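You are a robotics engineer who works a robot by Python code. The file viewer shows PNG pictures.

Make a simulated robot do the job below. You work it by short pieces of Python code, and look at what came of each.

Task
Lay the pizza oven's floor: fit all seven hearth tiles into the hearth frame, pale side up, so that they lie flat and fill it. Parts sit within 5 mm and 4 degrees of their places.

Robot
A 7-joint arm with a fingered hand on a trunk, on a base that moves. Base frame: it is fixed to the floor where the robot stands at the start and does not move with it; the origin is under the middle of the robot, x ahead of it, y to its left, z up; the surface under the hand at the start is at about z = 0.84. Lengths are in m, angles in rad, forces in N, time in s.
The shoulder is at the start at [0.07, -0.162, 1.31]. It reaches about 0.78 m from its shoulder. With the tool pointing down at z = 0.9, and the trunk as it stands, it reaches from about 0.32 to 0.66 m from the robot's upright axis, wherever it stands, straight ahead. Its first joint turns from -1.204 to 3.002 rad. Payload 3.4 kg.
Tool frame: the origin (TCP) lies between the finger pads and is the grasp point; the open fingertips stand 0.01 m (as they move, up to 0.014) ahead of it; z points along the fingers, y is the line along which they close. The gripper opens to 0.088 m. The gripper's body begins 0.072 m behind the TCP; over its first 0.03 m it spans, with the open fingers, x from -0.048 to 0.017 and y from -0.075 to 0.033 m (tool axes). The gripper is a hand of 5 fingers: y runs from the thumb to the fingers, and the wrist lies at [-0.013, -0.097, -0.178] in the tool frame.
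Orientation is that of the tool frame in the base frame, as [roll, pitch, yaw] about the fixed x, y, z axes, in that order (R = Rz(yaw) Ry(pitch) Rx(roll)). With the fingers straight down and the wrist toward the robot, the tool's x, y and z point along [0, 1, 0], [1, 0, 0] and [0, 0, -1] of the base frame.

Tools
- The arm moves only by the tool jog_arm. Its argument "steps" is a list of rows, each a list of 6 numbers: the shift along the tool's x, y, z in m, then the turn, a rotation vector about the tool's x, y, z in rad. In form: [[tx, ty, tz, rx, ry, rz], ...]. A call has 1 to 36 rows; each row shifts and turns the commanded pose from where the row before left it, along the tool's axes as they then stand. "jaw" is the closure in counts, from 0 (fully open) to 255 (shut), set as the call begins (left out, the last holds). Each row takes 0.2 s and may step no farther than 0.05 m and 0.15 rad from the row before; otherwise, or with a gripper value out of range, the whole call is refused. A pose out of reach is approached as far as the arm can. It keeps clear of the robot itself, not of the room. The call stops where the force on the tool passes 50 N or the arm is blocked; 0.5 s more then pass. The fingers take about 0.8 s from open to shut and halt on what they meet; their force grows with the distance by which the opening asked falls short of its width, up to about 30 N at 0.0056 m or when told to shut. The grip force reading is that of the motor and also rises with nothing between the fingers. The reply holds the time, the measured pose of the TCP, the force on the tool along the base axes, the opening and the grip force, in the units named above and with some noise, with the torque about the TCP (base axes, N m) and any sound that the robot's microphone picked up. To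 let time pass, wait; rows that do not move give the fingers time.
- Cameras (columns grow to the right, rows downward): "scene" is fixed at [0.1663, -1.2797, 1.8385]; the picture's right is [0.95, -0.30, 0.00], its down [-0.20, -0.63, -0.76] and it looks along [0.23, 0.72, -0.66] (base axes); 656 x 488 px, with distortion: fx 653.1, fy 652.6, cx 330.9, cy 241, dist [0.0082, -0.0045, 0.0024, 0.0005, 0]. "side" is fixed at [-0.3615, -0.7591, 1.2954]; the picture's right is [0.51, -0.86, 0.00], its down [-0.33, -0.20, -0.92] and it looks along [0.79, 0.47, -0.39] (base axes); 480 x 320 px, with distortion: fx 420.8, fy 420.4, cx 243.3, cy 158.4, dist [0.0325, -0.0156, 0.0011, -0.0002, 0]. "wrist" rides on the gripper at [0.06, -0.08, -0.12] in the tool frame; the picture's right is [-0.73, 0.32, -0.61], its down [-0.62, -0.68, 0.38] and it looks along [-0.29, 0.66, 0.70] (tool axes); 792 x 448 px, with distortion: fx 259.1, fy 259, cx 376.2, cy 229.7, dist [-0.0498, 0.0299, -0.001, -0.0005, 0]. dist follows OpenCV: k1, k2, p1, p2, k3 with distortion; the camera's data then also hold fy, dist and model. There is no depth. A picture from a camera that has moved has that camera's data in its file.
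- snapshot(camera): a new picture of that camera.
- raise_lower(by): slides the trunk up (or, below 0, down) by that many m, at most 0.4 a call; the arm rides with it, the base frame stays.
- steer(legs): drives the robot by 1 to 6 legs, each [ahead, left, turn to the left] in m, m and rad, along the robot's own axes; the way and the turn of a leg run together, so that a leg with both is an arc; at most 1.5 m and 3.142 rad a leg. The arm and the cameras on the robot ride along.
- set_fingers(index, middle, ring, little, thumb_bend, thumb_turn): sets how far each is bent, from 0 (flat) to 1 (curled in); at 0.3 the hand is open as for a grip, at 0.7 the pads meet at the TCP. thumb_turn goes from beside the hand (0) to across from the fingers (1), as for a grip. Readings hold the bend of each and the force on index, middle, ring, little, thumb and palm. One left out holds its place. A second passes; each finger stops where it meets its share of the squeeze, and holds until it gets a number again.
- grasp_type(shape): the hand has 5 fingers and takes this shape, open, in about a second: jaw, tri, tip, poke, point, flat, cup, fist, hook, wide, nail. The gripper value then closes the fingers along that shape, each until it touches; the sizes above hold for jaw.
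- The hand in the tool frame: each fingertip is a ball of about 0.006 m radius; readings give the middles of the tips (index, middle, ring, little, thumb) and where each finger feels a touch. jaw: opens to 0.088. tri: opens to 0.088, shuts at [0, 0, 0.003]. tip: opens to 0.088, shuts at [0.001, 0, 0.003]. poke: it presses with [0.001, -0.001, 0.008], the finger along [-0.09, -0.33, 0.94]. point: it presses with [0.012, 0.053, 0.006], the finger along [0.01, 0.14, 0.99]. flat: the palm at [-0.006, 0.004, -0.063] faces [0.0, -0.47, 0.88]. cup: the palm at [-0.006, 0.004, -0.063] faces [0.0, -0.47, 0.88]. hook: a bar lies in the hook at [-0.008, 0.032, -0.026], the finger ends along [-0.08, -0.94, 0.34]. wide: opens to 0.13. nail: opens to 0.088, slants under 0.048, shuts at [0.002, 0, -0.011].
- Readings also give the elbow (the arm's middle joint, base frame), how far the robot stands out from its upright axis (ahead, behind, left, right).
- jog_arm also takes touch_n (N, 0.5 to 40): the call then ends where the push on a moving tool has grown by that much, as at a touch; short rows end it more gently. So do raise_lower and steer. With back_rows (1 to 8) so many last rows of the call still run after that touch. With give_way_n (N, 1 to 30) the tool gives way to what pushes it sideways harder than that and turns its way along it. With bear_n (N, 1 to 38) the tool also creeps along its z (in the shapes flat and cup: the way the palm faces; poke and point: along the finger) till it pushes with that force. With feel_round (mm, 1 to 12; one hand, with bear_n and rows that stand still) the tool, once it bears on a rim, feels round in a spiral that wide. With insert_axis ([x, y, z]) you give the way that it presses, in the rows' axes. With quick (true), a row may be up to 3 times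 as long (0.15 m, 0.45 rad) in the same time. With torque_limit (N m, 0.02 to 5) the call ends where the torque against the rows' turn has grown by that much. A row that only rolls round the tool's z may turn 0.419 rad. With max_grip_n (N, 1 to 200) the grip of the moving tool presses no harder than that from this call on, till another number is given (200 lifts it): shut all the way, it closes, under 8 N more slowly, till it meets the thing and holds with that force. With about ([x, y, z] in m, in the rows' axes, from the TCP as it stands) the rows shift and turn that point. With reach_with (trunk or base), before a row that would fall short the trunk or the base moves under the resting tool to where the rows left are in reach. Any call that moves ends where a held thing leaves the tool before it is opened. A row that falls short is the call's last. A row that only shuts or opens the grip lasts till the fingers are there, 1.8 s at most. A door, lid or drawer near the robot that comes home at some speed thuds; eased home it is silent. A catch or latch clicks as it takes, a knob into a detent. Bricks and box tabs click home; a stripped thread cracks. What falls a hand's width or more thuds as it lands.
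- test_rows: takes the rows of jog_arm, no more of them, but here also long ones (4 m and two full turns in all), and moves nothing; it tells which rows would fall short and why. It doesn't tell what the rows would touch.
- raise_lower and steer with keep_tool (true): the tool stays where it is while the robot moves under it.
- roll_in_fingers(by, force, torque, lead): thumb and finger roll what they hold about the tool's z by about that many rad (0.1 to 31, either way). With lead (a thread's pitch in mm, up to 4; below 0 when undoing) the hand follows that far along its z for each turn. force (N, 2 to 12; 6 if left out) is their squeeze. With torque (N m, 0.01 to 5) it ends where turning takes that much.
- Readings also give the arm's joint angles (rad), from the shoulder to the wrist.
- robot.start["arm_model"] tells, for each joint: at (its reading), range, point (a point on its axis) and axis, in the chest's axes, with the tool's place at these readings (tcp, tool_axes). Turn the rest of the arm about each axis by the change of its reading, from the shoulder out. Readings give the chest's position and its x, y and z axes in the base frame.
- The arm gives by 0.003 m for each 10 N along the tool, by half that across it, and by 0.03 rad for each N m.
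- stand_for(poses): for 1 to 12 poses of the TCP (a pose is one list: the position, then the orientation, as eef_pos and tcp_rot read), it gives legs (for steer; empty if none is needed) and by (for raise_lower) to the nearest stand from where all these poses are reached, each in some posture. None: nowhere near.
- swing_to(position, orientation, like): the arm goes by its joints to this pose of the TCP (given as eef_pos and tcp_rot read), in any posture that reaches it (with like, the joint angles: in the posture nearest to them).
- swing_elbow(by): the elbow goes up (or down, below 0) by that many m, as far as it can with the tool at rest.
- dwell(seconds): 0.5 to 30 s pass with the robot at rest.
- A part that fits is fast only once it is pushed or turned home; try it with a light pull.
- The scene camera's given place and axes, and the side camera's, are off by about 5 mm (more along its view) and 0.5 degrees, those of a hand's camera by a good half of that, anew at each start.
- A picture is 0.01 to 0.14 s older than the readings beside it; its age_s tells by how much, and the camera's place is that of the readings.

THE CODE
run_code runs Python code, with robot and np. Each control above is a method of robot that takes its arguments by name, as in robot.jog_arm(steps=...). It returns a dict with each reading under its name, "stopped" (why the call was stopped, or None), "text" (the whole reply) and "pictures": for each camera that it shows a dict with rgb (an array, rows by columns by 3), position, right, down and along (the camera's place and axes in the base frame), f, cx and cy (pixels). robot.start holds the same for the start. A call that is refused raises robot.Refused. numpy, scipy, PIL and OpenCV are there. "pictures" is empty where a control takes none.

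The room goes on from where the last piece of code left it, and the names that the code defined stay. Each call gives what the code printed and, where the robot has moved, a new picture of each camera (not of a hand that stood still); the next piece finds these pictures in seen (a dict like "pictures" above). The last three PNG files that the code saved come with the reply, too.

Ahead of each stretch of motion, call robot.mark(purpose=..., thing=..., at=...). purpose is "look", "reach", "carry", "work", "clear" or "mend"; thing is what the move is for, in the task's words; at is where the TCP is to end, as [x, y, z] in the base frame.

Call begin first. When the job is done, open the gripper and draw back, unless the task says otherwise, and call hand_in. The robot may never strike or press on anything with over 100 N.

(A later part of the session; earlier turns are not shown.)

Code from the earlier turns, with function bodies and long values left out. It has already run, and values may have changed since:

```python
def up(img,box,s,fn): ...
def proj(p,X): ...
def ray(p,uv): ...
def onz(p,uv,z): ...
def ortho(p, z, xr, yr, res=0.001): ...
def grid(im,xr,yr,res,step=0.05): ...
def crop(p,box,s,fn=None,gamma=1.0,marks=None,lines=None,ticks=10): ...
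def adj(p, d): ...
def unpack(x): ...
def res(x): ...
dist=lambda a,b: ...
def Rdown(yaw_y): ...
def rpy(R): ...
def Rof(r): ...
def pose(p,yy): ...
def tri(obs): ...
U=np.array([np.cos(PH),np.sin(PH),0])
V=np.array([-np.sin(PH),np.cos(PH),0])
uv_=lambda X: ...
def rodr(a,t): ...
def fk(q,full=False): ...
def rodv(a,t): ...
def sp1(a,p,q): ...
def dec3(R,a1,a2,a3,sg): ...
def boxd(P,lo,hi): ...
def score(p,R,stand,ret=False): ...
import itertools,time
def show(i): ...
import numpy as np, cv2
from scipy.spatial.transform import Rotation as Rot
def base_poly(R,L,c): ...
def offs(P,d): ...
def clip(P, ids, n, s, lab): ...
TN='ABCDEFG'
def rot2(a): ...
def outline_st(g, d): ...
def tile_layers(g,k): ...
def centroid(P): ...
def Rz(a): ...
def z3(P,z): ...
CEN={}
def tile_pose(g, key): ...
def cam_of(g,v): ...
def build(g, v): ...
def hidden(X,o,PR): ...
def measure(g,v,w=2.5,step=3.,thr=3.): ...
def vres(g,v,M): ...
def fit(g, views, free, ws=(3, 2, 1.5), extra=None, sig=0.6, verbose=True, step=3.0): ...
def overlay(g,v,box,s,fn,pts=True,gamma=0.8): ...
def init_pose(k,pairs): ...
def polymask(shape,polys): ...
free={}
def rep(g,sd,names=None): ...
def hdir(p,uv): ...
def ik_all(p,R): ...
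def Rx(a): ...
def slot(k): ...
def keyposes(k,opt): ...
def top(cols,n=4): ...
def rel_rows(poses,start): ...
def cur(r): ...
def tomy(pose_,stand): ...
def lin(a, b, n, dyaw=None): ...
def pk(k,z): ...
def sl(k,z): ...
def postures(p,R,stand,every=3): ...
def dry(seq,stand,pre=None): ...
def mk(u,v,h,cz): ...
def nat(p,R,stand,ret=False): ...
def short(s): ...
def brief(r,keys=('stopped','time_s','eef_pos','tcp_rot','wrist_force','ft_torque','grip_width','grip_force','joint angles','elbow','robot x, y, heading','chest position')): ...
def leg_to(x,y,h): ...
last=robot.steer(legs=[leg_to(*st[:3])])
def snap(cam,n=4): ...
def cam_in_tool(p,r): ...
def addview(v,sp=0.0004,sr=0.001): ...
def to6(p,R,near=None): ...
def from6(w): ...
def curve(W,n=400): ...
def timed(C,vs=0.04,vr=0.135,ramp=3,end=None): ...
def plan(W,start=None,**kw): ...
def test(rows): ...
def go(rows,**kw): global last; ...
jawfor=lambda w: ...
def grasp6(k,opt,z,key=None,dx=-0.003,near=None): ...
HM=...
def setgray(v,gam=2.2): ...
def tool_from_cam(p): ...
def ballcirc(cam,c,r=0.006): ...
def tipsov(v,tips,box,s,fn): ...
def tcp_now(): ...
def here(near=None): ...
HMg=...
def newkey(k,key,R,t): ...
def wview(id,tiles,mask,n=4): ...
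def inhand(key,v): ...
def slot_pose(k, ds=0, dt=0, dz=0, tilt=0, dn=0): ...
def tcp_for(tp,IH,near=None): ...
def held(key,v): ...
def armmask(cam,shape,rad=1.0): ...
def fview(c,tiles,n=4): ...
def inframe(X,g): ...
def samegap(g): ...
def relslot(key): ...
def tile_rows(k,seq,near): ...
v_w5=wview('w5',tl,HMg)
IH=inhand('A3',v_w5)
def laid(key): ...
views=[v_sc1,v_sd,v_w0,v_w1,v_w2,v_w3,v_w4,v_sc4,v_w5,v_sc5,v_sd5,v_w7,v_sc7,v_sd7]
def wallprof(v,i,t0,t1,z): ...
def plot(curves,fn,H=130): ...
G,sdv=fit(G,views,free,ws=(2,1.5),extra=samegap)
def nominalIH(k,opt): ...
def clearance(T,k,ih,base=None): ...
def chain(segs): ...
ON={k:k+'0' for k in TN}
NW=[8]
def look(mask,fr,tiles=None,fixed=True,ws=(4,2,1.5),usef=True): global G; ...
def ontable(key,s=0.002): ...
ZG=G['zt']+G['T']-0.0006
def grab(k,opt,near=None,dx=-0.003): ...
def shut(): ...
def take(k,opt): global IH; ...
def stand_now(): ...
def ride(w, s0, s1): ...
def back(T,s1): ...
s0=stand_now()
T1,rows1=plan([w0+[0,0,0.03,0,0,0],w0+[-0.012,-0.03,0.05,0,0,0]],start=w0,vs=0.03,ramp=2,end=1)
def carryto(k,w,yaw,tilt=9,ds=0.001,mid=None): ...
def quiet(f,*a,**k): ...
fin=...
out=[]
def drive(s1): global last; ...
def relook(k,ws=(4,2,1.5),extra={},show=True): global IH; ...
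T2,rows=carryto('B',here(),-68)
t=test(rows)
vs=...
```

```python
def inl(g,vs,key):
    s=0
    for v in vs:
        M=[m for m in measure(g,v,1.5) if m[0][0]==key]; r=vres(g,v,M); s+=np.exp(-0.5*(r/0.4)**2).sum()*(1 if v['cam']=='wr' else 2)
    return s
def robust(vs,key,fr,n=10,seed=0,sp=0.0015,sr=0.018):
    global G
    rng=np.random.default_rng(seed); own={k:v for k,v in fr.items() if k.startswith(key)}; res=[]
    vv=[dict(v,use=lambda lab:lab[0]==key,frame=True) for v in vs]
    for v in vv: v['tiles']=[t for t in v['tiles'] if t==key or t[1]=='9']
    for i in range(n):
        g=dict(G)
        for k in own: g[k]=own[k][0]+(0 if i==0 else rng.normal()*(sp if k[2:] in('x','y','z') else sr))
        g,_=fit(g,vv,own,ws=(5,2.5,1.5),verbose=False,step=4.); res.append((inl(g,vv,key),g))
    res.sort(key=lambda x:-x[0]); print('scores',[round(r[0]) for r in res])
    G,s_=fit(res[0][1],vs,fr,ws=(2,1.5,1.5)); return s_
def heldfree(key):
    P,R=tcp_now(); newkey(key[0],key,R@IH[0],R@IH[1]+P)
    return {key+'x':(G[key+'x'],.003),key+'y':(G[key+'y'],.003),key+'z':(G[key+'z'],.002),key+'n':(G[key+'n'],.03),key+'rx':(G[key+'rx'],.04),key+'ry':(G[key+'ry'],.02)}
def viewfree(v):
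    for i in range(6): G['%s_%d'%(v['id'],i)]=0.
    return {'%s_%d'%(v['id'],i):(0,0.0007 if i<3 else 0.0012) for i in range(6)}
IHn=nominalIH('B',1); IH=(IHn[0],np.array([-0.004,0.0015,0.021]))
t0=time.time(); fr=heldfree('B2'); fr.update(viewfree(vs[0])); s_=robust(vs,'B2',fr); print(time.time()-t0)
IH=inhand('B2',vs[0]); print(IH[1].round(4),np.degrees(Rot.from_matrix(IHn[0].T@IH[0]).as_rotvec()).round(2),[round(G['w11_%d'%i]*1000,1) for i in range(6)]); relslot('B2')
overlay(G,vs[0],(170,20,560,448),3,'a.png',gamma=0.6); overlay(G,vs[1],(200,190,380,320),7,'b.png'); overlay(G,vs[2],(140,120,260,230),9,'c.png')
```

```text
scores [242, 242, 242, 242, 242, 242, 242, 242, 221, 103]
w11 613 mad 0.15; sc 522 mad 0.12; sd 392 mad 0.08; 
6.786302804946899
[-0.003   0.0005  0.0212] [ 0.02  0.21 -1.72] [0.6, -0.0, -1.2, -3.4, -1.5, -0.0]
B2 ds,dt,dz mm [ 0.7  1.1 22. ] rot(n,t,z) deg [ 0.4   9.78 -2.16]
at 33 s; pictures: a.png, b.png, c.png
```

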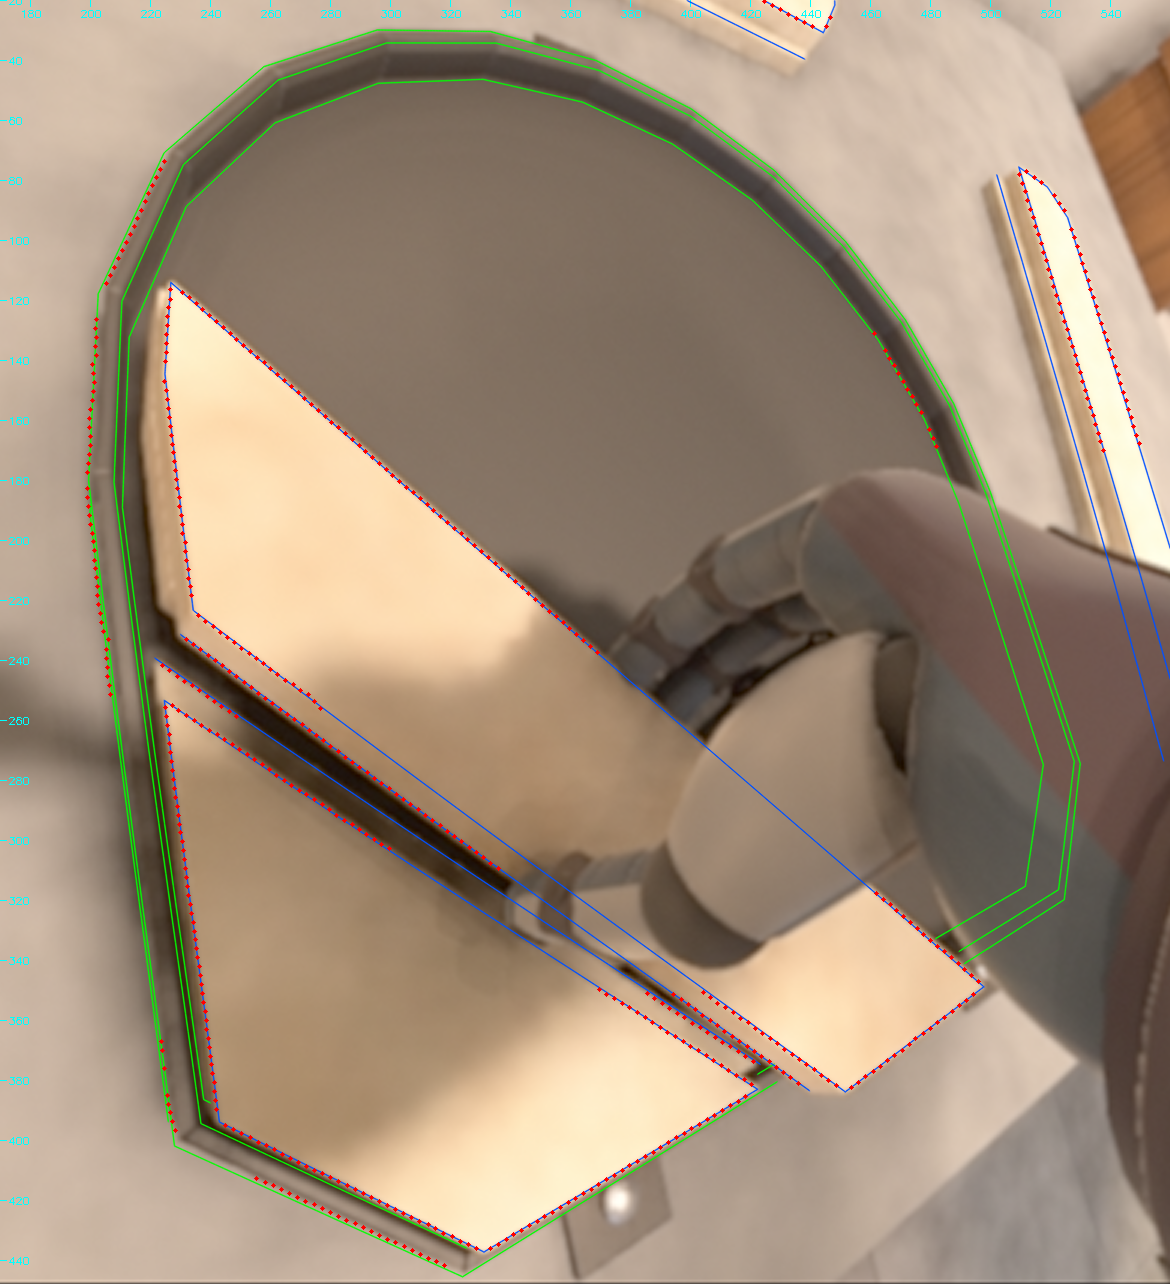

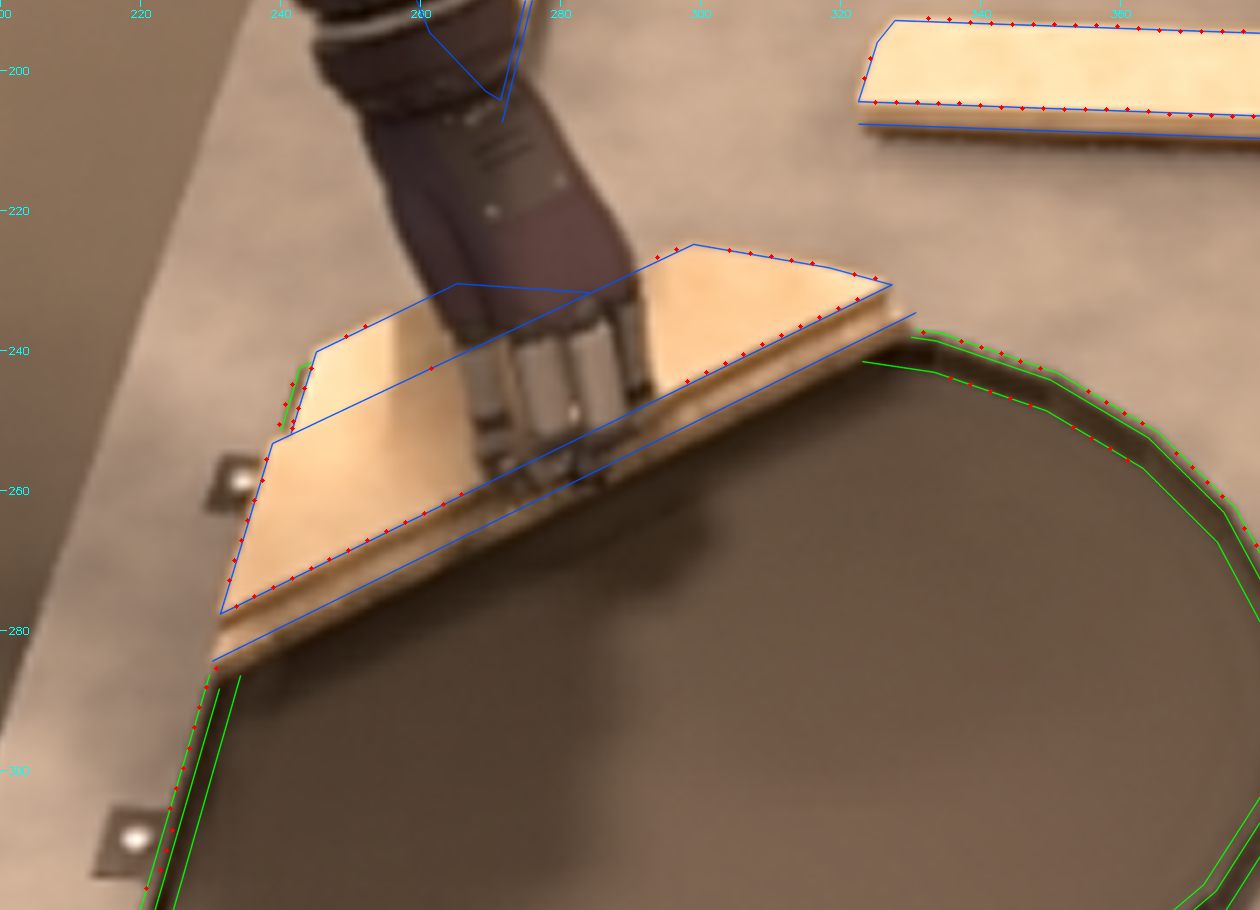

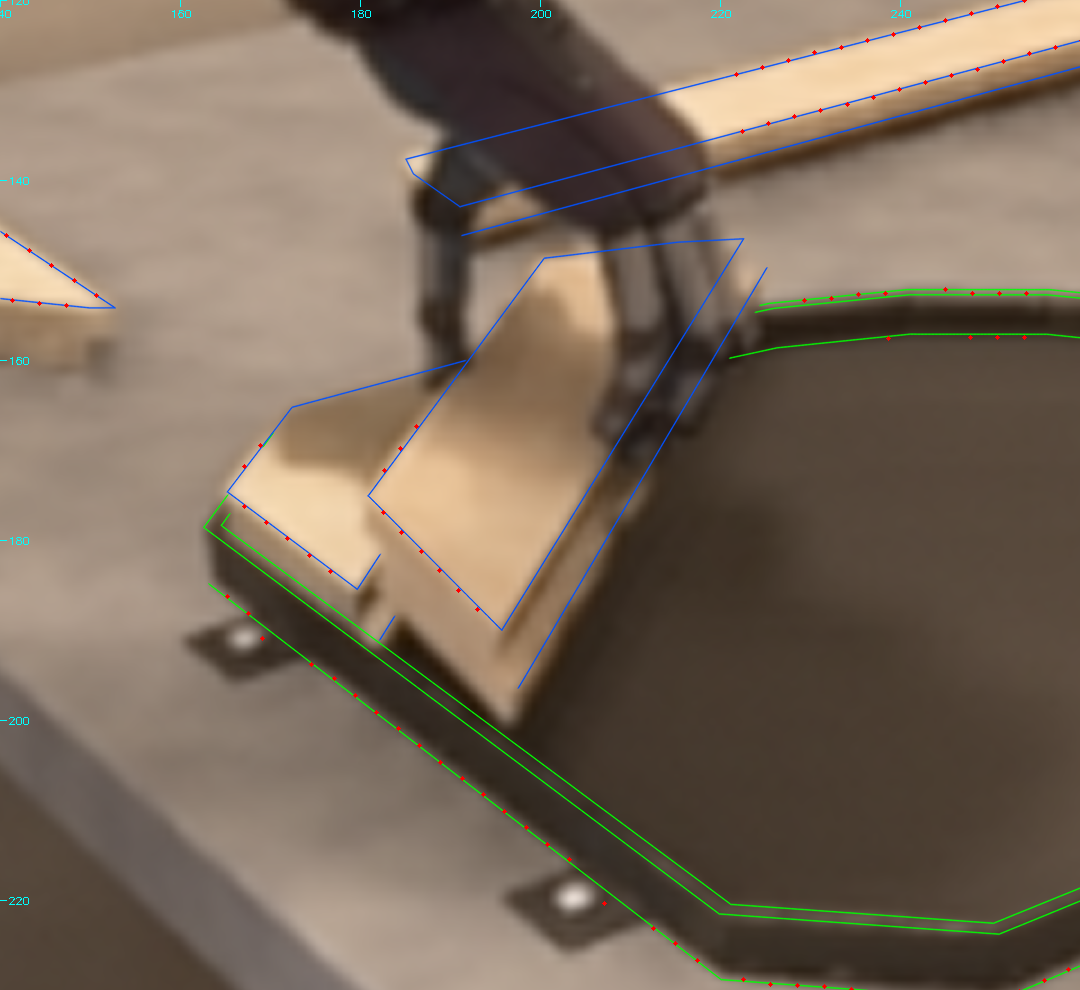

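```python
free.update({k:v for k,v in fr.items()}); 
for c in('x','y','z','n','rx','ry'): free['B2'+c]=(G['B2'+c],free['B2'+c][1])
VB2=vs
G,sdv=fit(G,views+VB2,free,ws=(1.5,1.5),extra=samegap); rep(G,sdv,'fx fy fa R L c tw ao hr hf zt T hl Rt Lt lap cut bA aB bB aC wr0 wr1 wr2 wr3 wr4 wr5'.split()); relslot('A9'); relslot('B2'); print([round(G['w11_%d'%i]*1000,1) for i in range(6)])
IH=inhand('B2',vs[0])
def rimgap(k,tp):
    # least distance from the part of the tile below the rim top to the rim's inner face
    R,t=tp; Pi=base_poly(G['R'],G['L'],G['c']); e=np.roll(Pi,-1,0)-Pi; n=np.c_[e[:,1],-e[:,0]]; n/=np.linalg.norm(n,axis=1,keepdims=True); c=(n*Pi).sum(1); pts=[]
    for (P,_),(z0,z1) in zip(tile_layers(G,k),((G['hl'],G['T']),(G['T']-0.02,G['hl']))):
        P=P-CEN[k]; Q=np.vstack([P+(np.roll(P,-1,0)-P)*s for s in np.linspace(0,1,6)[:-1]])
        for z in np.linspace(z0,z1,6): pts.append(z3(Q,z))
    X=inframe(np.vstack(pts)@R.T+t,G); X=X[X[:,2]<G['hr']]
    if len(X)==0: return None
    d=c-X[:,:2]@n.T; return {int(i):round(d[:,i].min()*1000,1) for i in range(len(c)) if d[:,i].min()<0.006}
def tipheights(k,tp):
    w=tcp_for(tp,IH); P,R=from6(w); tips=np.array(last['fingertips'])@R.T+P
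    return ((tips[:,2]-0.0062-(G['zt']+G['hf']+G['T']))*1000).round(1)
for tl_ in(8,9,10,11): print(tl_,tipheights('B',slot_pose('B',tilt=tl_)),rimgap('B',slot_pose('B',tilt=tl_)))
```

```text
sc 640 mad 0.10; sd 497 mad 0.08; w0 578 mad 0.09; w1 475 mad 0.13; w2 554 mad 0.12; w3 440 mad 0.18; w4 419 mad 0.20; sc 23 mad 0.21; w5 390 mad 0.17; sc 583 mad 0.10; sd 384 mad 0.08; w7 441 mad 0.17; sc 148 mad 0.08; sd 94 mad 0.08; w11 623 mad 0.13; sc 523 mad 0.10; sd 392 mad 0.08; 
fx 0.4290(0.0004); fy -0.3071(0.0004); fa -0.3954(0.0013); R 0.1613(0.0002); L 0.1610(0.0004); c 0.0414(0.0002); tw 0.0045(0.0003); ao 0.0014(0.0003); hr 0.0162(0.0004); hf 0.0039(0.0002); zt 0.8408(0.0016); T 0.0215(0.0003); hl 0.0114(0.0003); Rt 0.1588(0.0002); Lt 0.1586(0.0004); lap 0.0073(0.0000); cut -0.7864(0.0010); bA -0.1458(0.0003); aB -0.1440(0.0003); bB -0.0956(0.0003); aC -0.0939(0.0006); wr0 -0.0020(0.0009); wr1 -0.0005(0.0006); wr2 -0.0055(0.0011); wr3 -0.0020(0.0009); wr4 -0.0016(0.0008); wr5 0.0057(0.0010)
A9 ds,dt,dz mm [-0.7  0.1  0. ] rot(n,t,z) deg [ 0.    0.   -0.62]
B2 ds,dt,dz mm [ 0.2  1.  22.3] rot(n,t,z) deg [ 0.45  9.24 -2.06]
[0.2, -0.0, -1.0, -1.7, -0.7, 0.4]
8 [ -8.9 -10.8  -5.7   4.3  -0.9] {10: np.float64(5.4), 11: np.float64(2.6), 12: np.float64(2.8), 14: np.float64(2.6)}
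9 [ -8.9 -10.8  -5.7   4.3   0. ] {10: np.float64(5.4), 11: np.float64(2.6), 12: np.float64(2.9), 14: np.float64(2.6)}
10 [ -8.9 -10.8  -5.7   4.4   1. ] {10: np.float64(5.4), 11: np.float64(2.6), 12: np.float64(2.9), 14: np.float64(2.6)}
11 [ -8.9 -10.8  -5.7   4.4   1.9] {10: np.float64(5.4), 11: np.float64(2.7), 12: np.float64(3.0), 14: np.float64(2.6)}
at 33 s; pictures: none, as the robot has not moved
```

```python
def hinge_err(key):
    k=key[0]; R,t=tile_pose(G,key); Rs,ts=slot_pose(k); h=np.array([tile_layers(G,k)[1][0][:,0].max()-CEN[k][0],0,0])
    d=Rs.T@(t+R@h-(ts+Rs@h)); Rr=Rs.T@R; ty=Rr[:,1]
    print(key,'hinge ds,dt,dz mm',(d*1000).round(1),'yaw %.2f roll %.2f tilt %.2f'%(np.degrees(np.arctan2(-ty[0],ty[1])),np.degrees(np.arcsin(ty[2])),np.degrees(np.arcsin(-Rr[2,0]))),'rim',rimgap(k,(R,t)),'tips',tipheights(k,(R,t)))
    return d
def relook(k,n=6,show=True):
    global IH
    key=k+'2'; ON[k]=key; fr=heldfree(key); id='w%d'%NW[0]; NW[0]+=1; tiles=list(ON.values())
    v=wview(id,tiles,HMg); v['close']=True; v['use']=v_w5['use']; vs=[v,fview('sc',tiles),fview('sd',tiles)]; fr.update(viewfree(v))
    s_=robust(vs,key,fr,n=n); old=IH; IH=inhand(key,v)
    print('in hand',IH[1].round(4),'change mm',((IH[1]-old[1])*1000).round(1),np.degrees(Rot.from_matrix(old[0].T@IH[0]).as_rotvec()).round(2),'view',[round(G['%s_%d'%(id,i)]*1000,1) for i in range(6)])
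    hinge_err(key)
    if show: overlay(G,v,(0,0,560,448),2.5,'a.png',gamma=0.6)
    return vs
hinge_err('B2')
T,rows=tile_rows('B',[dict(ds=-0.0004,dz=z,tilt=9.6,dn=-0.1) for z in(0.017,0.015,0.012,0.008,0.005,0.003,0.002,0.001,0.0,-0.001,-0.002)],-68)
print(np.round(rows[:2],4),test(rows))
go(rows,touch_n=2.5); print(last['finger forces'],last['touch']); vs=relook('B')
```

```text
B2 hinge ds,dt,dz mm [-0.1 -0.  17.7] yaw -2.09 roll 0.28 tilt 9.25 rim None tips [ 8.9  6.9 12.  21.9 18. ]
[[-0.0008 -0.0001  0.0006  0.0065 -0.0106 -0.0334]
 [-0.      0.0003  0.002   0.      0.      0.    ]] every row is in reach
stopped stopped in row 11: the force on the tool changed by as much as was asked; the commanded pose now lies on the row's line, as far along as the tool got | time_s 35.8 | eef_pos [0.3877, -0.201, 0.8701] | tcp_rot [-2.967, -0.004, 0.411] | wrist_force [-0.4, 0.7, -4.3] | ft_torque [0.02, -0.02, 0.01] | grip_width 0.0331 | grip_force 30.1 | joint angles [0.855, 1.447, -1.827, 1.972, 0.539, -1.101, 2.487] | elbow [0.2486, -0.2801, 1.2656] | robot x, y, heading [0.0201, 0.138, 0.264] | chest position [0.0176, 0.136, 1.3124]
[16.2, 8.5, 4.6, 0.1, 28.6, 0.0] [[0.0045, 0.0231, 0.0033], [-0.0088, 0.0217, 0.0026], [-0.0234, 0.0217, 0.0005], None, [0.0003, -0.027, 0.0025]]
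scores [266, 266, 266, 266, 266, 197]
w12 473 mad 0.11; sc 539 mad 0.10; sd 397 mad 0.08; 
in hand [-0.0034  0.003   0.0217] change mm [-0.4  2.5  0.1] [ 0.08 -0.34  0.13] view [1.0, -1.2, 0.6, -0.3, 0.1, -0.1]
B2 hinge ds,dt,dz mm [-0.8 -0.3  0.5] yaw -0.31 roll 0.08 tilt 9.38 rim {10: np.float64(5.7), 11: np.float64(2.9), 12: np.float64(2.9), 14: np.float64(1.3)} tips [-8.1 -7.9 -4.8  5.2  1.6]
at 36 s; pictures: scene, wrist, side, a.png
```

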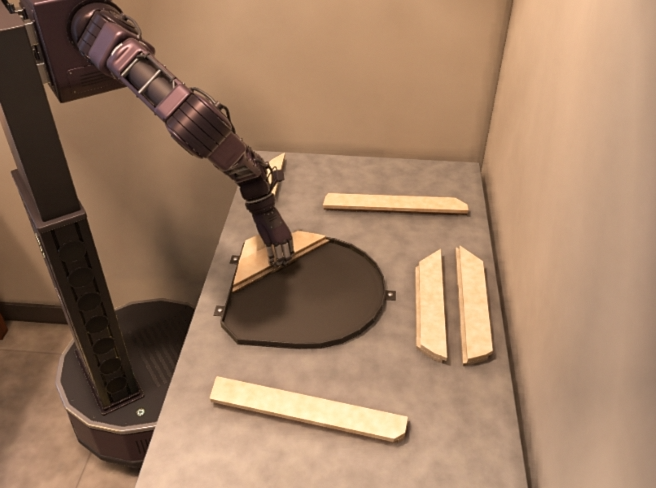

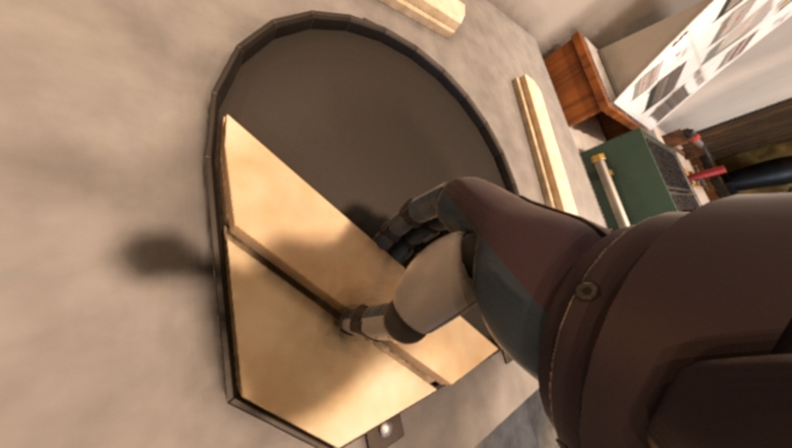

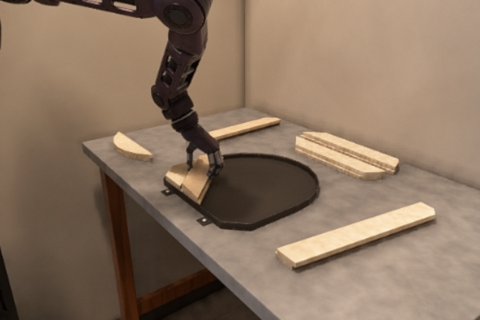

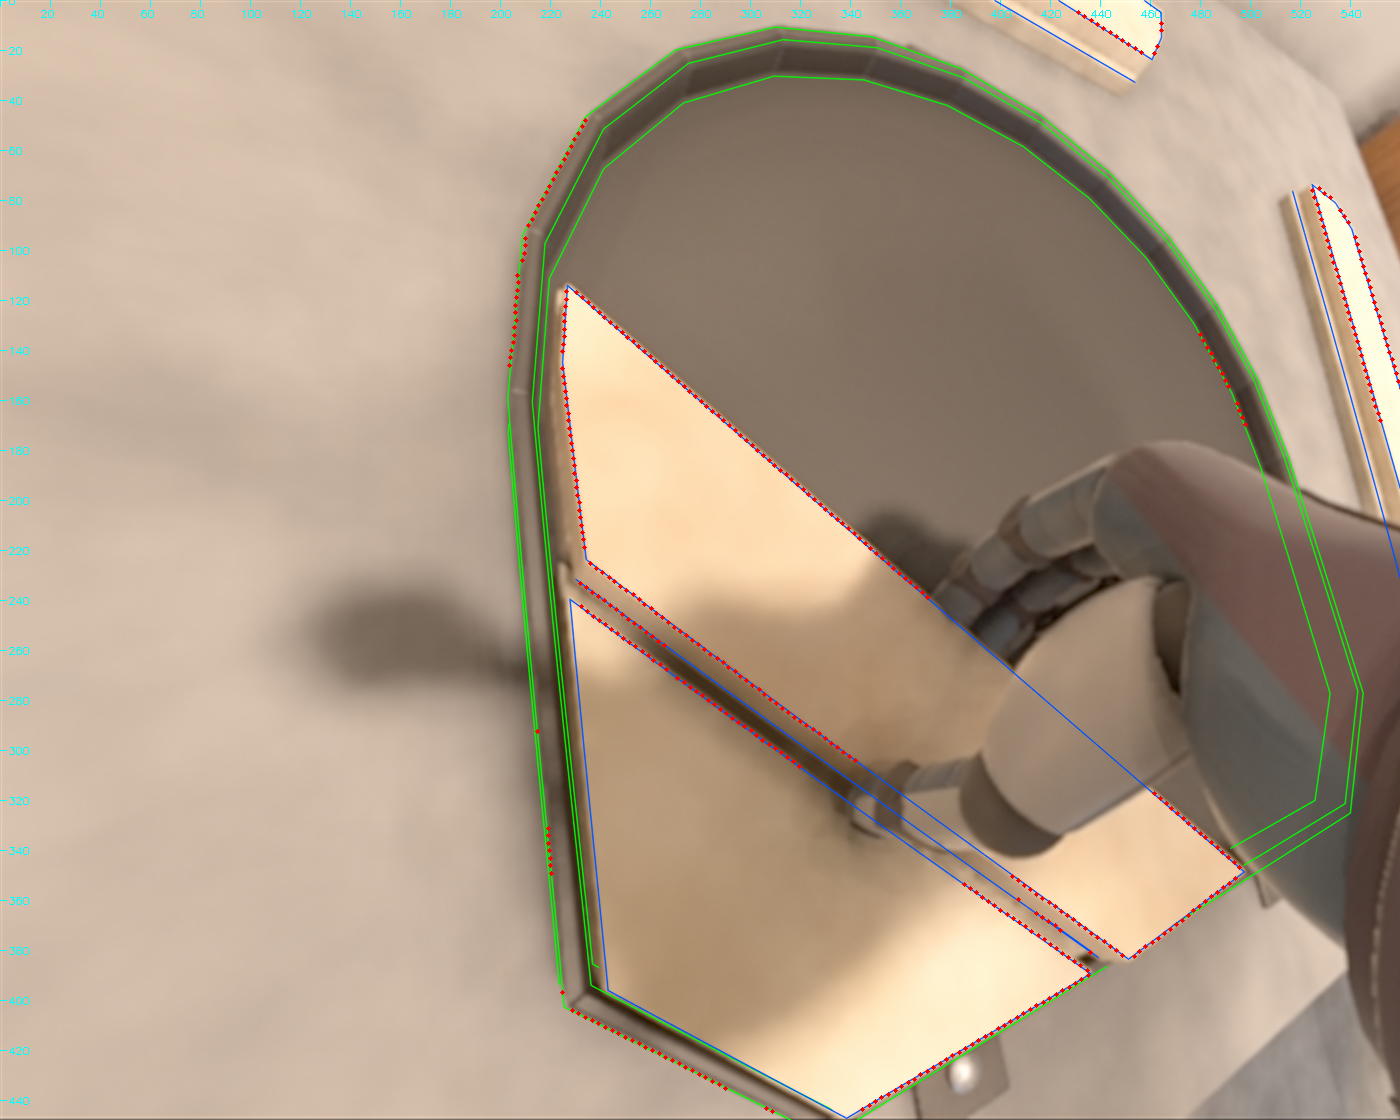

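```python
def release(k,name,up=0.028):
    w=here(); robot.mark(purpose='clear',thing=name,at=[float(w[0]),float(w[1]),float(w[2]+up)])
    rows=rel_rows([from6(w+[0,0,z,0,0,0]) for z in(0,0.008,up)],from6(w)); rows[0]=[0]*6
    go(rows,jaw=jawfor(0.066)); print([l for l in last['text'].split('\n') if 'sound' in l or 'heard' in l])
def checklaid(k,others=True):
    global G
    key=k+'9'; ON[k]=key; fr=laid(key); id='w%d'%NW[0]; NW[0]+=1; tiles=list(ON.values())
    v=wview(id,tiles,HM); v['close']=True; v['use']=v_w5['use']; vs=[v,fview('sc',tiles),fview('sd',tiles)]; fr.update(viewfree(v))
    for t in tiles:
        if t[1]=='9' and t!=key: fr.update({t+'x':(G[t+'x'],.0005),t+'y':(G[t+'y'],.0005),t+'n':(G[t+'n'],.003)})
    G,s_=fit(G,vs,fr,ws=(3,2,1.5))
    for t in tiles:
        if t[1]=='9': relslot(t)
    overlay(G,v,(0,0,560,448),2.5,'a.png',gamma=0.6); crop(vs[1]['pic'],(200,215,410,360),6,'b.png'); crop(vs[2]['pic'],(150,135,330,240),7,'c.png')
    for c in('z','rx','ry'): G.pop(key+c)
    return vs
release('B','second hearth tile'); VB9=checklaid('B')
```

```text
stopped None | time_s 37.5 | eef_pos [0.3891, -0.2002, 0.8978] | tcp_rot [-2.967, -0.004, 0.411] | wrist_force [0.0, -0.4, -0.1] | ft_torque [-0.02, -0.04, 0.03] | grip_width 0.0667 | grip_force 0.1 | joint angles [0.887, 1.515, -1.791, 2.053, 0.583, -1.147, 2.429] | elbow [0.2338, -0.289, 1.275] | robot x, y, heading [0.0201, 0.138, 0.264] | chest position [0.0174, 0.136, 1.3119]
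[]
w13 588 mad 0.17; sc 557 mad 0.12; sd 404 mad 0.09; 
A9 ds,dt,dz mm [-0.7  0.3  0. ] rot(n,t,z) deg [ 0.    0.   -0.63]
B9 ds,dt,dz mm [ 0.1 -0.3 -0.4] rot(n,t,z) deg [-0.07  1.68 -0.48]
at 38 s; pictures: scene, wrist, side, a.png, b.png, c.png
```

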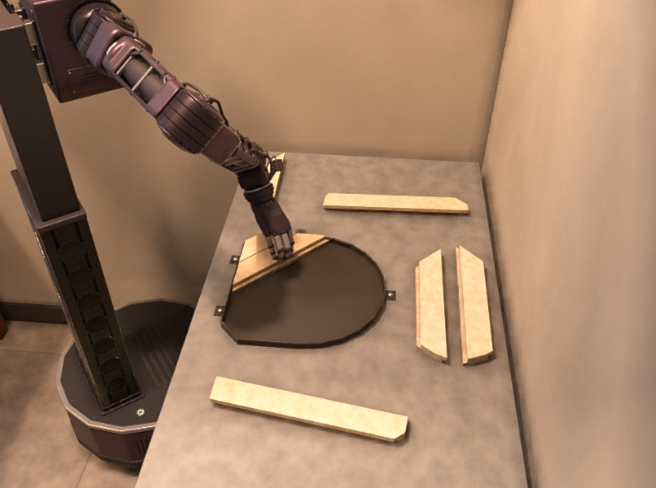

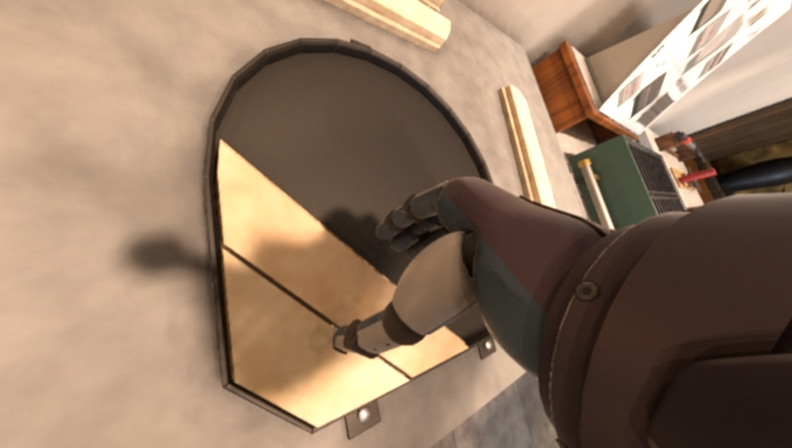

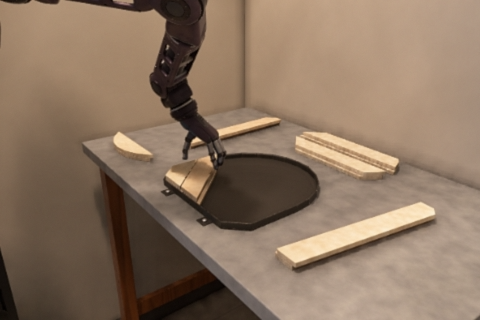

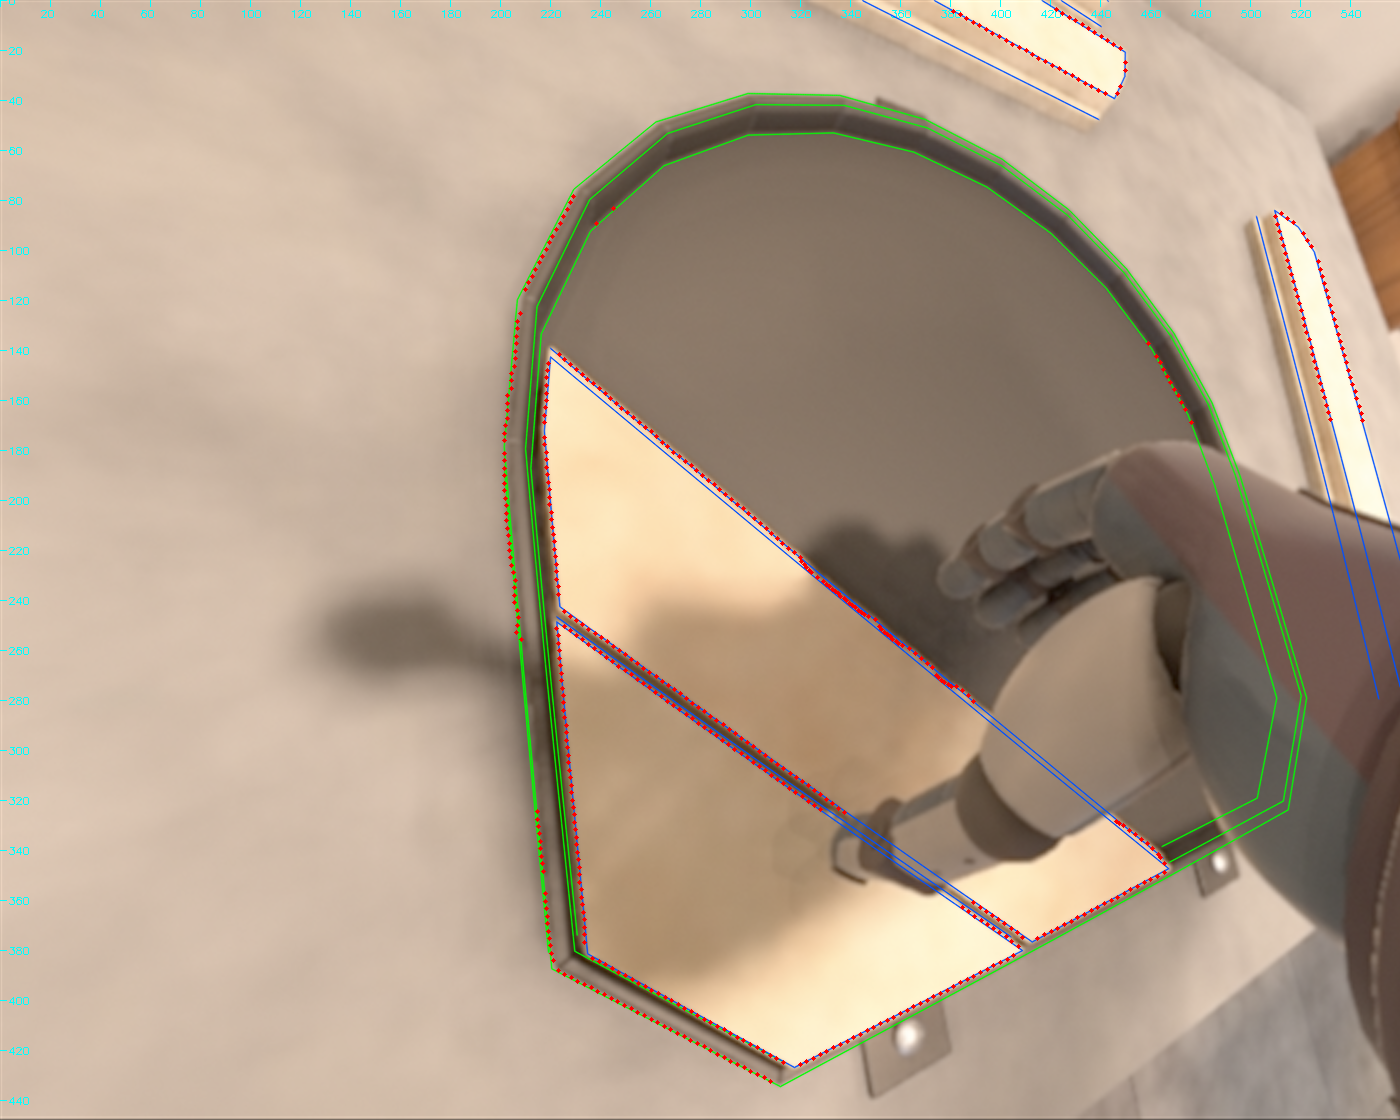

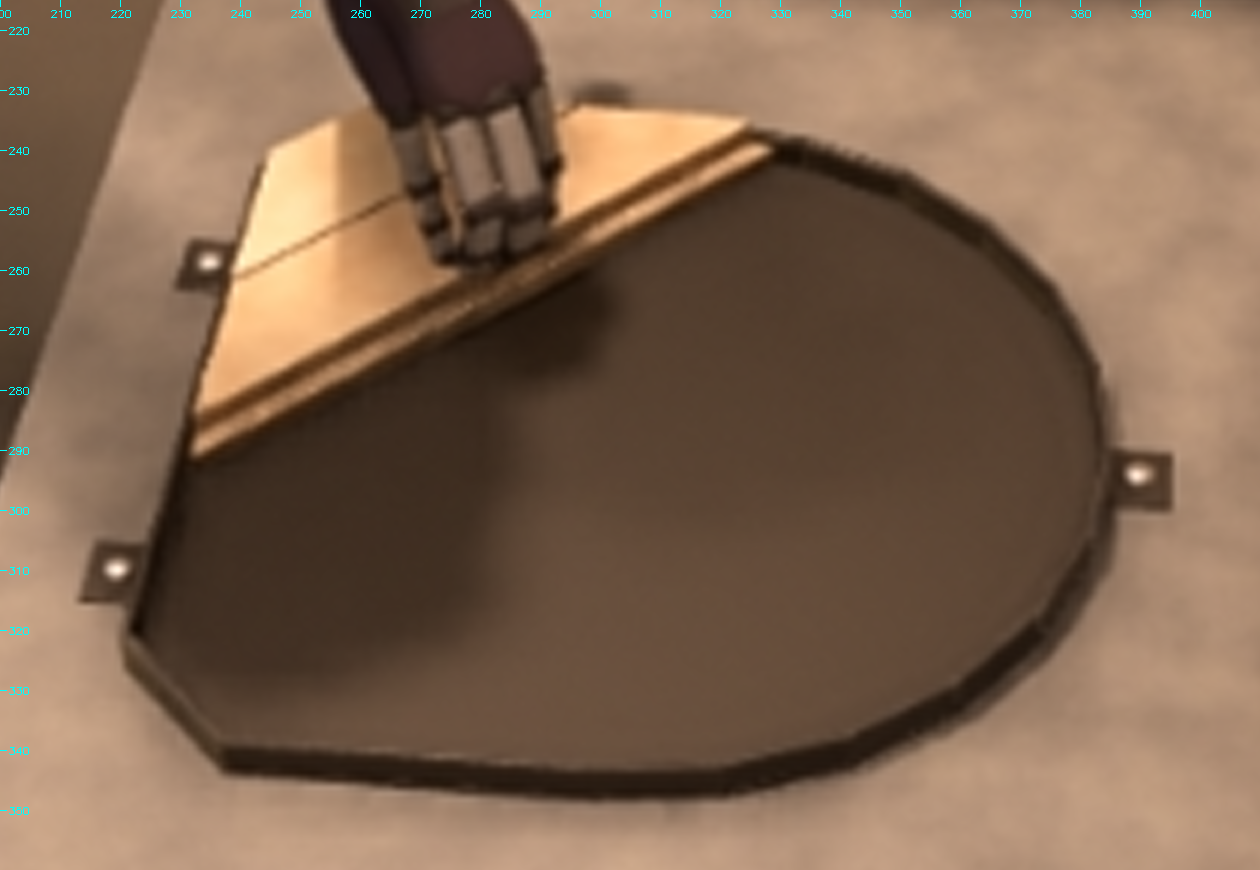

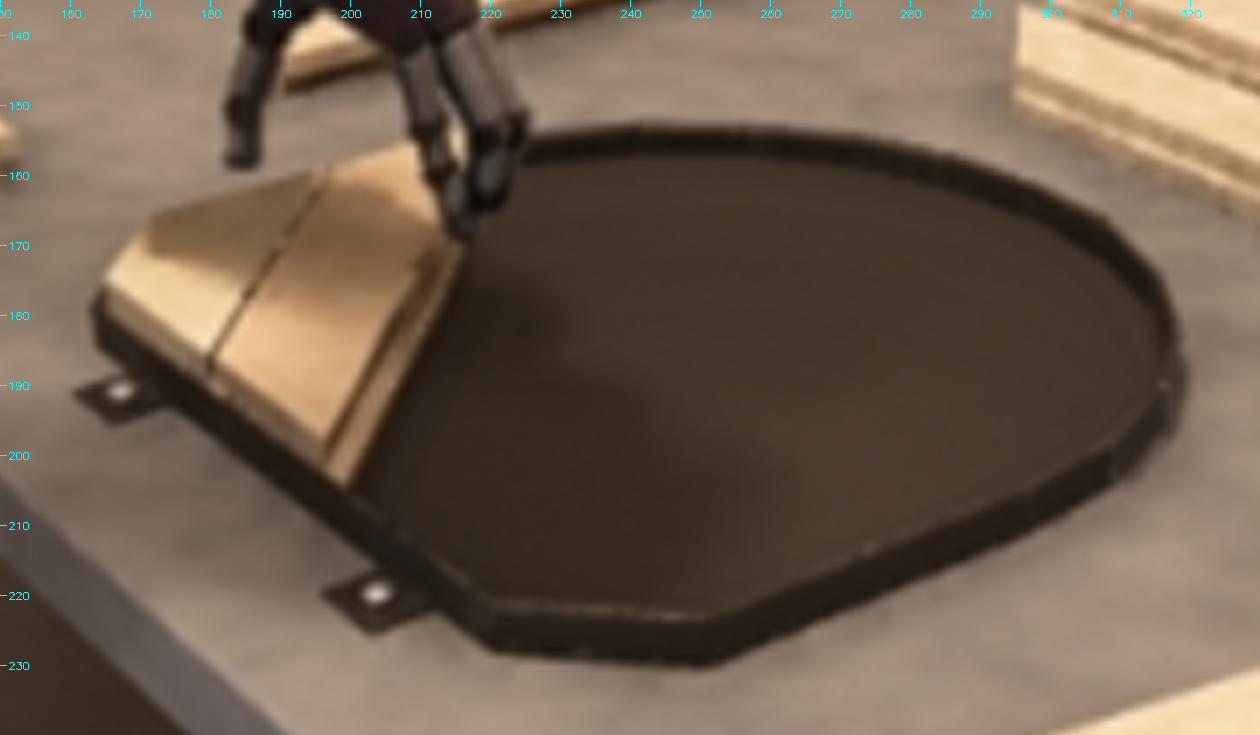

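```python
src=open('fit.py').read()
src=src.replace("""            if g['lap']*vv[2]*pxm<2.5 or (fac>0 and fac*0.01*pxm<0): continue""","""            if g['lap']*vv[2]*pxm<2.5 or (fac<0 and (g['lap']*vv[2]+0.01*fac)*pxm<3.5): continue""")
open('fit.py','w').write(src); exec(src)
fr=laid('B9'); fr.update(viewfree(VB9[0])); G,_=fit(G,VB9,fr,ws=(3,2,1.5)); relslot('B9')
for c in('z','rx','ry'): G.pop('B9'+c)
def seg(a,b,lift=0.03,**kw):
    d=b-a; zt=max(a[2],b[2])+lift
    return plan([np.r_[a[:2]+0.15*d[:2],zt,a[3:]+0.1*d[3:]],np.r_[a[:2]+0.85*d[:2],zt,a[3:]+0.9*d[3:]],b],start=a,**kw)
def slot6(k,opt,dz=0.0,near=None): return tcp_for(slot_pose(k,dz=dz,tilt=9.5),nominalIH(k,opt),near if near is not None else (-68 if opt==1 else 112))
UP=np.array([0,0,1.,0,0,0])
w0=here(); s0=stand_now(); gC=grasp6('C',2,ZG); gD=grasp6('D',1,ZG); pC=slot6('C',2)
print(s0,uv_(np.r_[s0[:2],0]),gC,pC,gD)
for cz in(1.31,1.36):
  for u,v in[(0.2,-0.15),(0.25,-0.12),(0.2,-0.25),(0.25,-0.2),(0.25,-0.28),(0.22,-0.33)]:
    out=[]
    for h in(-23,-10,3,15,25):
        s1=np.array(mk(u,v,h,cz)); w1=ride(w0,s0,s1)
        m=min(score(*from6(w),s1) for w in(gC,gC+0.04*UP,pC,gD,gD+0.04*UP))
        if m<0.1: out.append('-'); continue
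        segs=[seg(w1,gC+0.03*UP,0.01)[0],[gC],seg(gC+0.02*UP,pC+0.02*UP)[0],[pC],seg(pC+0.02*UP,gD+0.03*UP,0.02)[0],[gD],[gD+0.05*UP]]
        out.append('%d:%.2f %s'%(h,m,short(quiet(chain,[back(T,s1) for T in segs]))))
    print(cz,u,v,out)
```

```text
w13 571 mad 0.19; sc 492 mad 0.11; sd 405 mad 0.08; 
B9 ds,dt,dz mm [ 1.8 -0.1  0.7] rot(n,t,z) deg [ 0.26 -2.45 -0.48]
[0.0201 0.138  0.264  1.3119] [-0.035  0.135  0.   ] [  0.74839232  -0.45417003   0.8620126  -23.59107179   0.           0.        ] [  0.39338065  -0.25082004   0.87081868 112.28702742  -9.5         -0.        ] [ 0.33545666 -0.60692645  0.8620126  58.46586321  0.          0.        ]
1.31 0.2 -0.15 ['-', '-10:0.32 OK', '3:0.12 OK', '-', '-']
1.31 0.25 -0.12 ['-23:0.37 OK', '-10:0.26 OK', '-', '-', '-']
1.31 0.2 -0.25 ['-', '-', '3:0.30 31|j3, 5 |0.016', '15:0.22 OK', '25:0.30 OK']
1.31 0.25 -0.2 ['-23:0.14 26|j3 |0.066', '-10:0.43 OK', '-', '15:0.33 OK', '-']
1.31 0.25 -0.28 ['-', '-10:0.13 OK', '3:0.31 OK', '-', '-']
1.31 0.22 -0.33 ['-', '-', '-', '15:0.29 OK', '-']
1.36 0.2 -0.15 ['-', '-', '3:0.11 OK', '-', '-']
1.36 0.25 -0.12 ['-23:0.11 OK', '-10:0.39 OK', '-', '15:0.12 OK', '25:0.16 OK']
1.36 0.2 -0.25 ['-', '-', '-', '15:0.13 OK', '-']
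1.36 0.25 -0.2 ['-', '-10:0.28 OK', '-', '-', '25:0.33 OK']
1.36 0.25 -0.28 ['-', '-', '3:0.27 OK', '15:0.22 OK', '25:0.47 OK']
1.36 0.22 -0.33 ['-', '-', '-', '-', '25:0.34 OK']
at 38 s; pictures: scene, wrist, side
```

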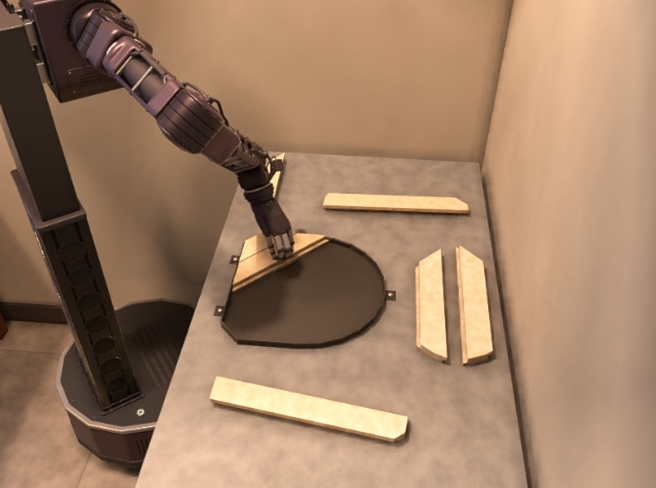

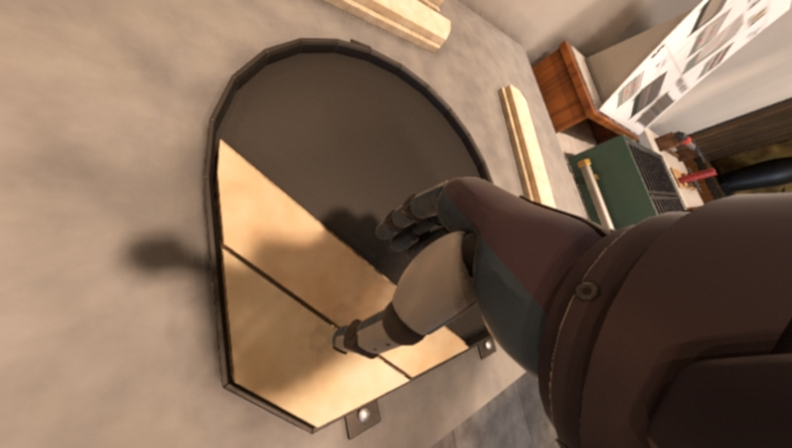

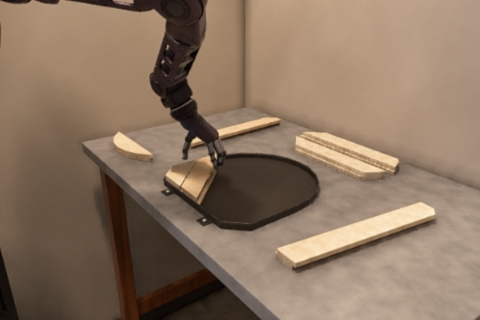

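```python
src=open('fit.py').read()
src=src.replace("""            if fac>0.05 and fac*0.01*pxm<2.0 and lab[2] in('o','l'): continue""","""            if fac>0.05 and fac*0.01*pxm<2.0 and lab[2] in('o','l'): continue
            if lab[2]=='l' and fac<0 and -0.3<(g['lap']*vv[2]+0.01*fac)*pxm<4: continue""")
open('fit.py','w').write(src); exec(src)
fr=laid('B9'); fr.update(viewfree(VB9[0])); G,_=fit(G,VB9,fr,ws=(3,2,1.5)); relslot('B9')
for c in('z','rx','ry'): G.pop('B9'+c)
def under(w,s0,s1,n=5):
    # the resting tool w as seen from the present stand while the base goes from s0 to s1
    return [ride(w,s0+(s1-s0)*t,stand_now()) for t in np.linspace(0,1,n+1)[1:]]
for u,v,h in[(0.23,-0.17,-8),(0.23,-0.15,-12),(0.22,-0.19,-3)]:
  s1=np.array(mk(u,v,h,s0[3]))
  for mid in([0.57,-0.33,0.925,-22,0,0],[0.60,-0.33,0.925,-20,0,0]):
    mid=np.array(mid,float); T1,rows1=plan([w0+[0.02,-0.012,0.025,4,-1,0],mid],start=w0,end=2)
    segs=[plan([gC+[-0.02,0.015,0.06,0,0,0],gC+0.035*UP],start=mid)[0],[gC],seg(gC+0.02*UP,pC+0.02*UP)[0],[pC],seg(pC+0.02*UP,gD+0.03*UP,0.02)[0],[gD],[gD+0.05*UP]]
    print(u,v,h,mid[:2],short(quiet(chain,[T1,under(mid,s0,s1)]+[back(T,s1) for T in segs])),[round(score(*from6(mid),s0+(s1-s0)*t),2) for t in(0,.33,.66,1)],[round(score(*from6(w),s1),2) for w in(gC+0.04*UP,gC,pC,gD,gD+0.05*UP)])
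```

```text
w13 488 mad 0.16; sc 429 mad 0.11; sd 405 mad 0.09; 
B9 ds,dt,dz mm [ 1.1 -0.2  0.2] rot(n,t,z) deg [ 0.14 -0.76 -0.47]
0.23 -0.17 -8 [ 0.57 -0.33] OK [np.float64(0.81), np.float64(0.65), np.float64(0.28), np.float64(0.13)] [np.float64(0.53), np.float64(0.48), np.float64(0.58), np.float64(0.49), np.float64(0.47)]
0.23 -0.17 -8 [ 0.6  -0.33] OK [np.float64(0.63), np.float64(0.68), np.float64(0.37), np.float64(0.19)] [np.float64(0.53), np.float64(0.48), np.float64(0.58), np.float64(0.49), np.float64(0.47)]
0.23 -0.15 -12 [ 0.57 -0.33] OK [np.float64(0.81), np.float64(0.66), np.float64(0.3), np.float64(0.15)] [np.float64(0.51), np.float64(0.45), np.float64(0.57), np.float64(0.65), np.float64(0.4)]
0.23 -0.15 -12 [ 0.6  -0.33] OK [np.float64(0.63), np.float64(0.69), np.float64(0.39), np.float64(0.2)] [np.float64(0.51), np.float64(0.45), np.float64(0.57), np.float64(0.65), np.float64(0.4)]
0.22 -0.19 -3 [ 0.57 -0.33] 27|j3 |0.067 [np.float64(0.81), np.float64(0.64), np.float64(0.29), np.float64(0.14)] [np.float64(0.56), np.float64(0.5), np.float64(0.6), np.float64(0.35), np.float64(0.31)]
0.22 -0.19 -3 [ 0.6  -0.33] 27|j3 |0.066 [np.float64(0.63), np.float64(0.69), np.float64(0.36), np.float64(0.19)] [np.float64(0.56), np.float64(0.5), np.float64(0.6), np.float64(0.35), np.float64(0.31)]
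at 38 s; pictures: scene, wrist, side
```

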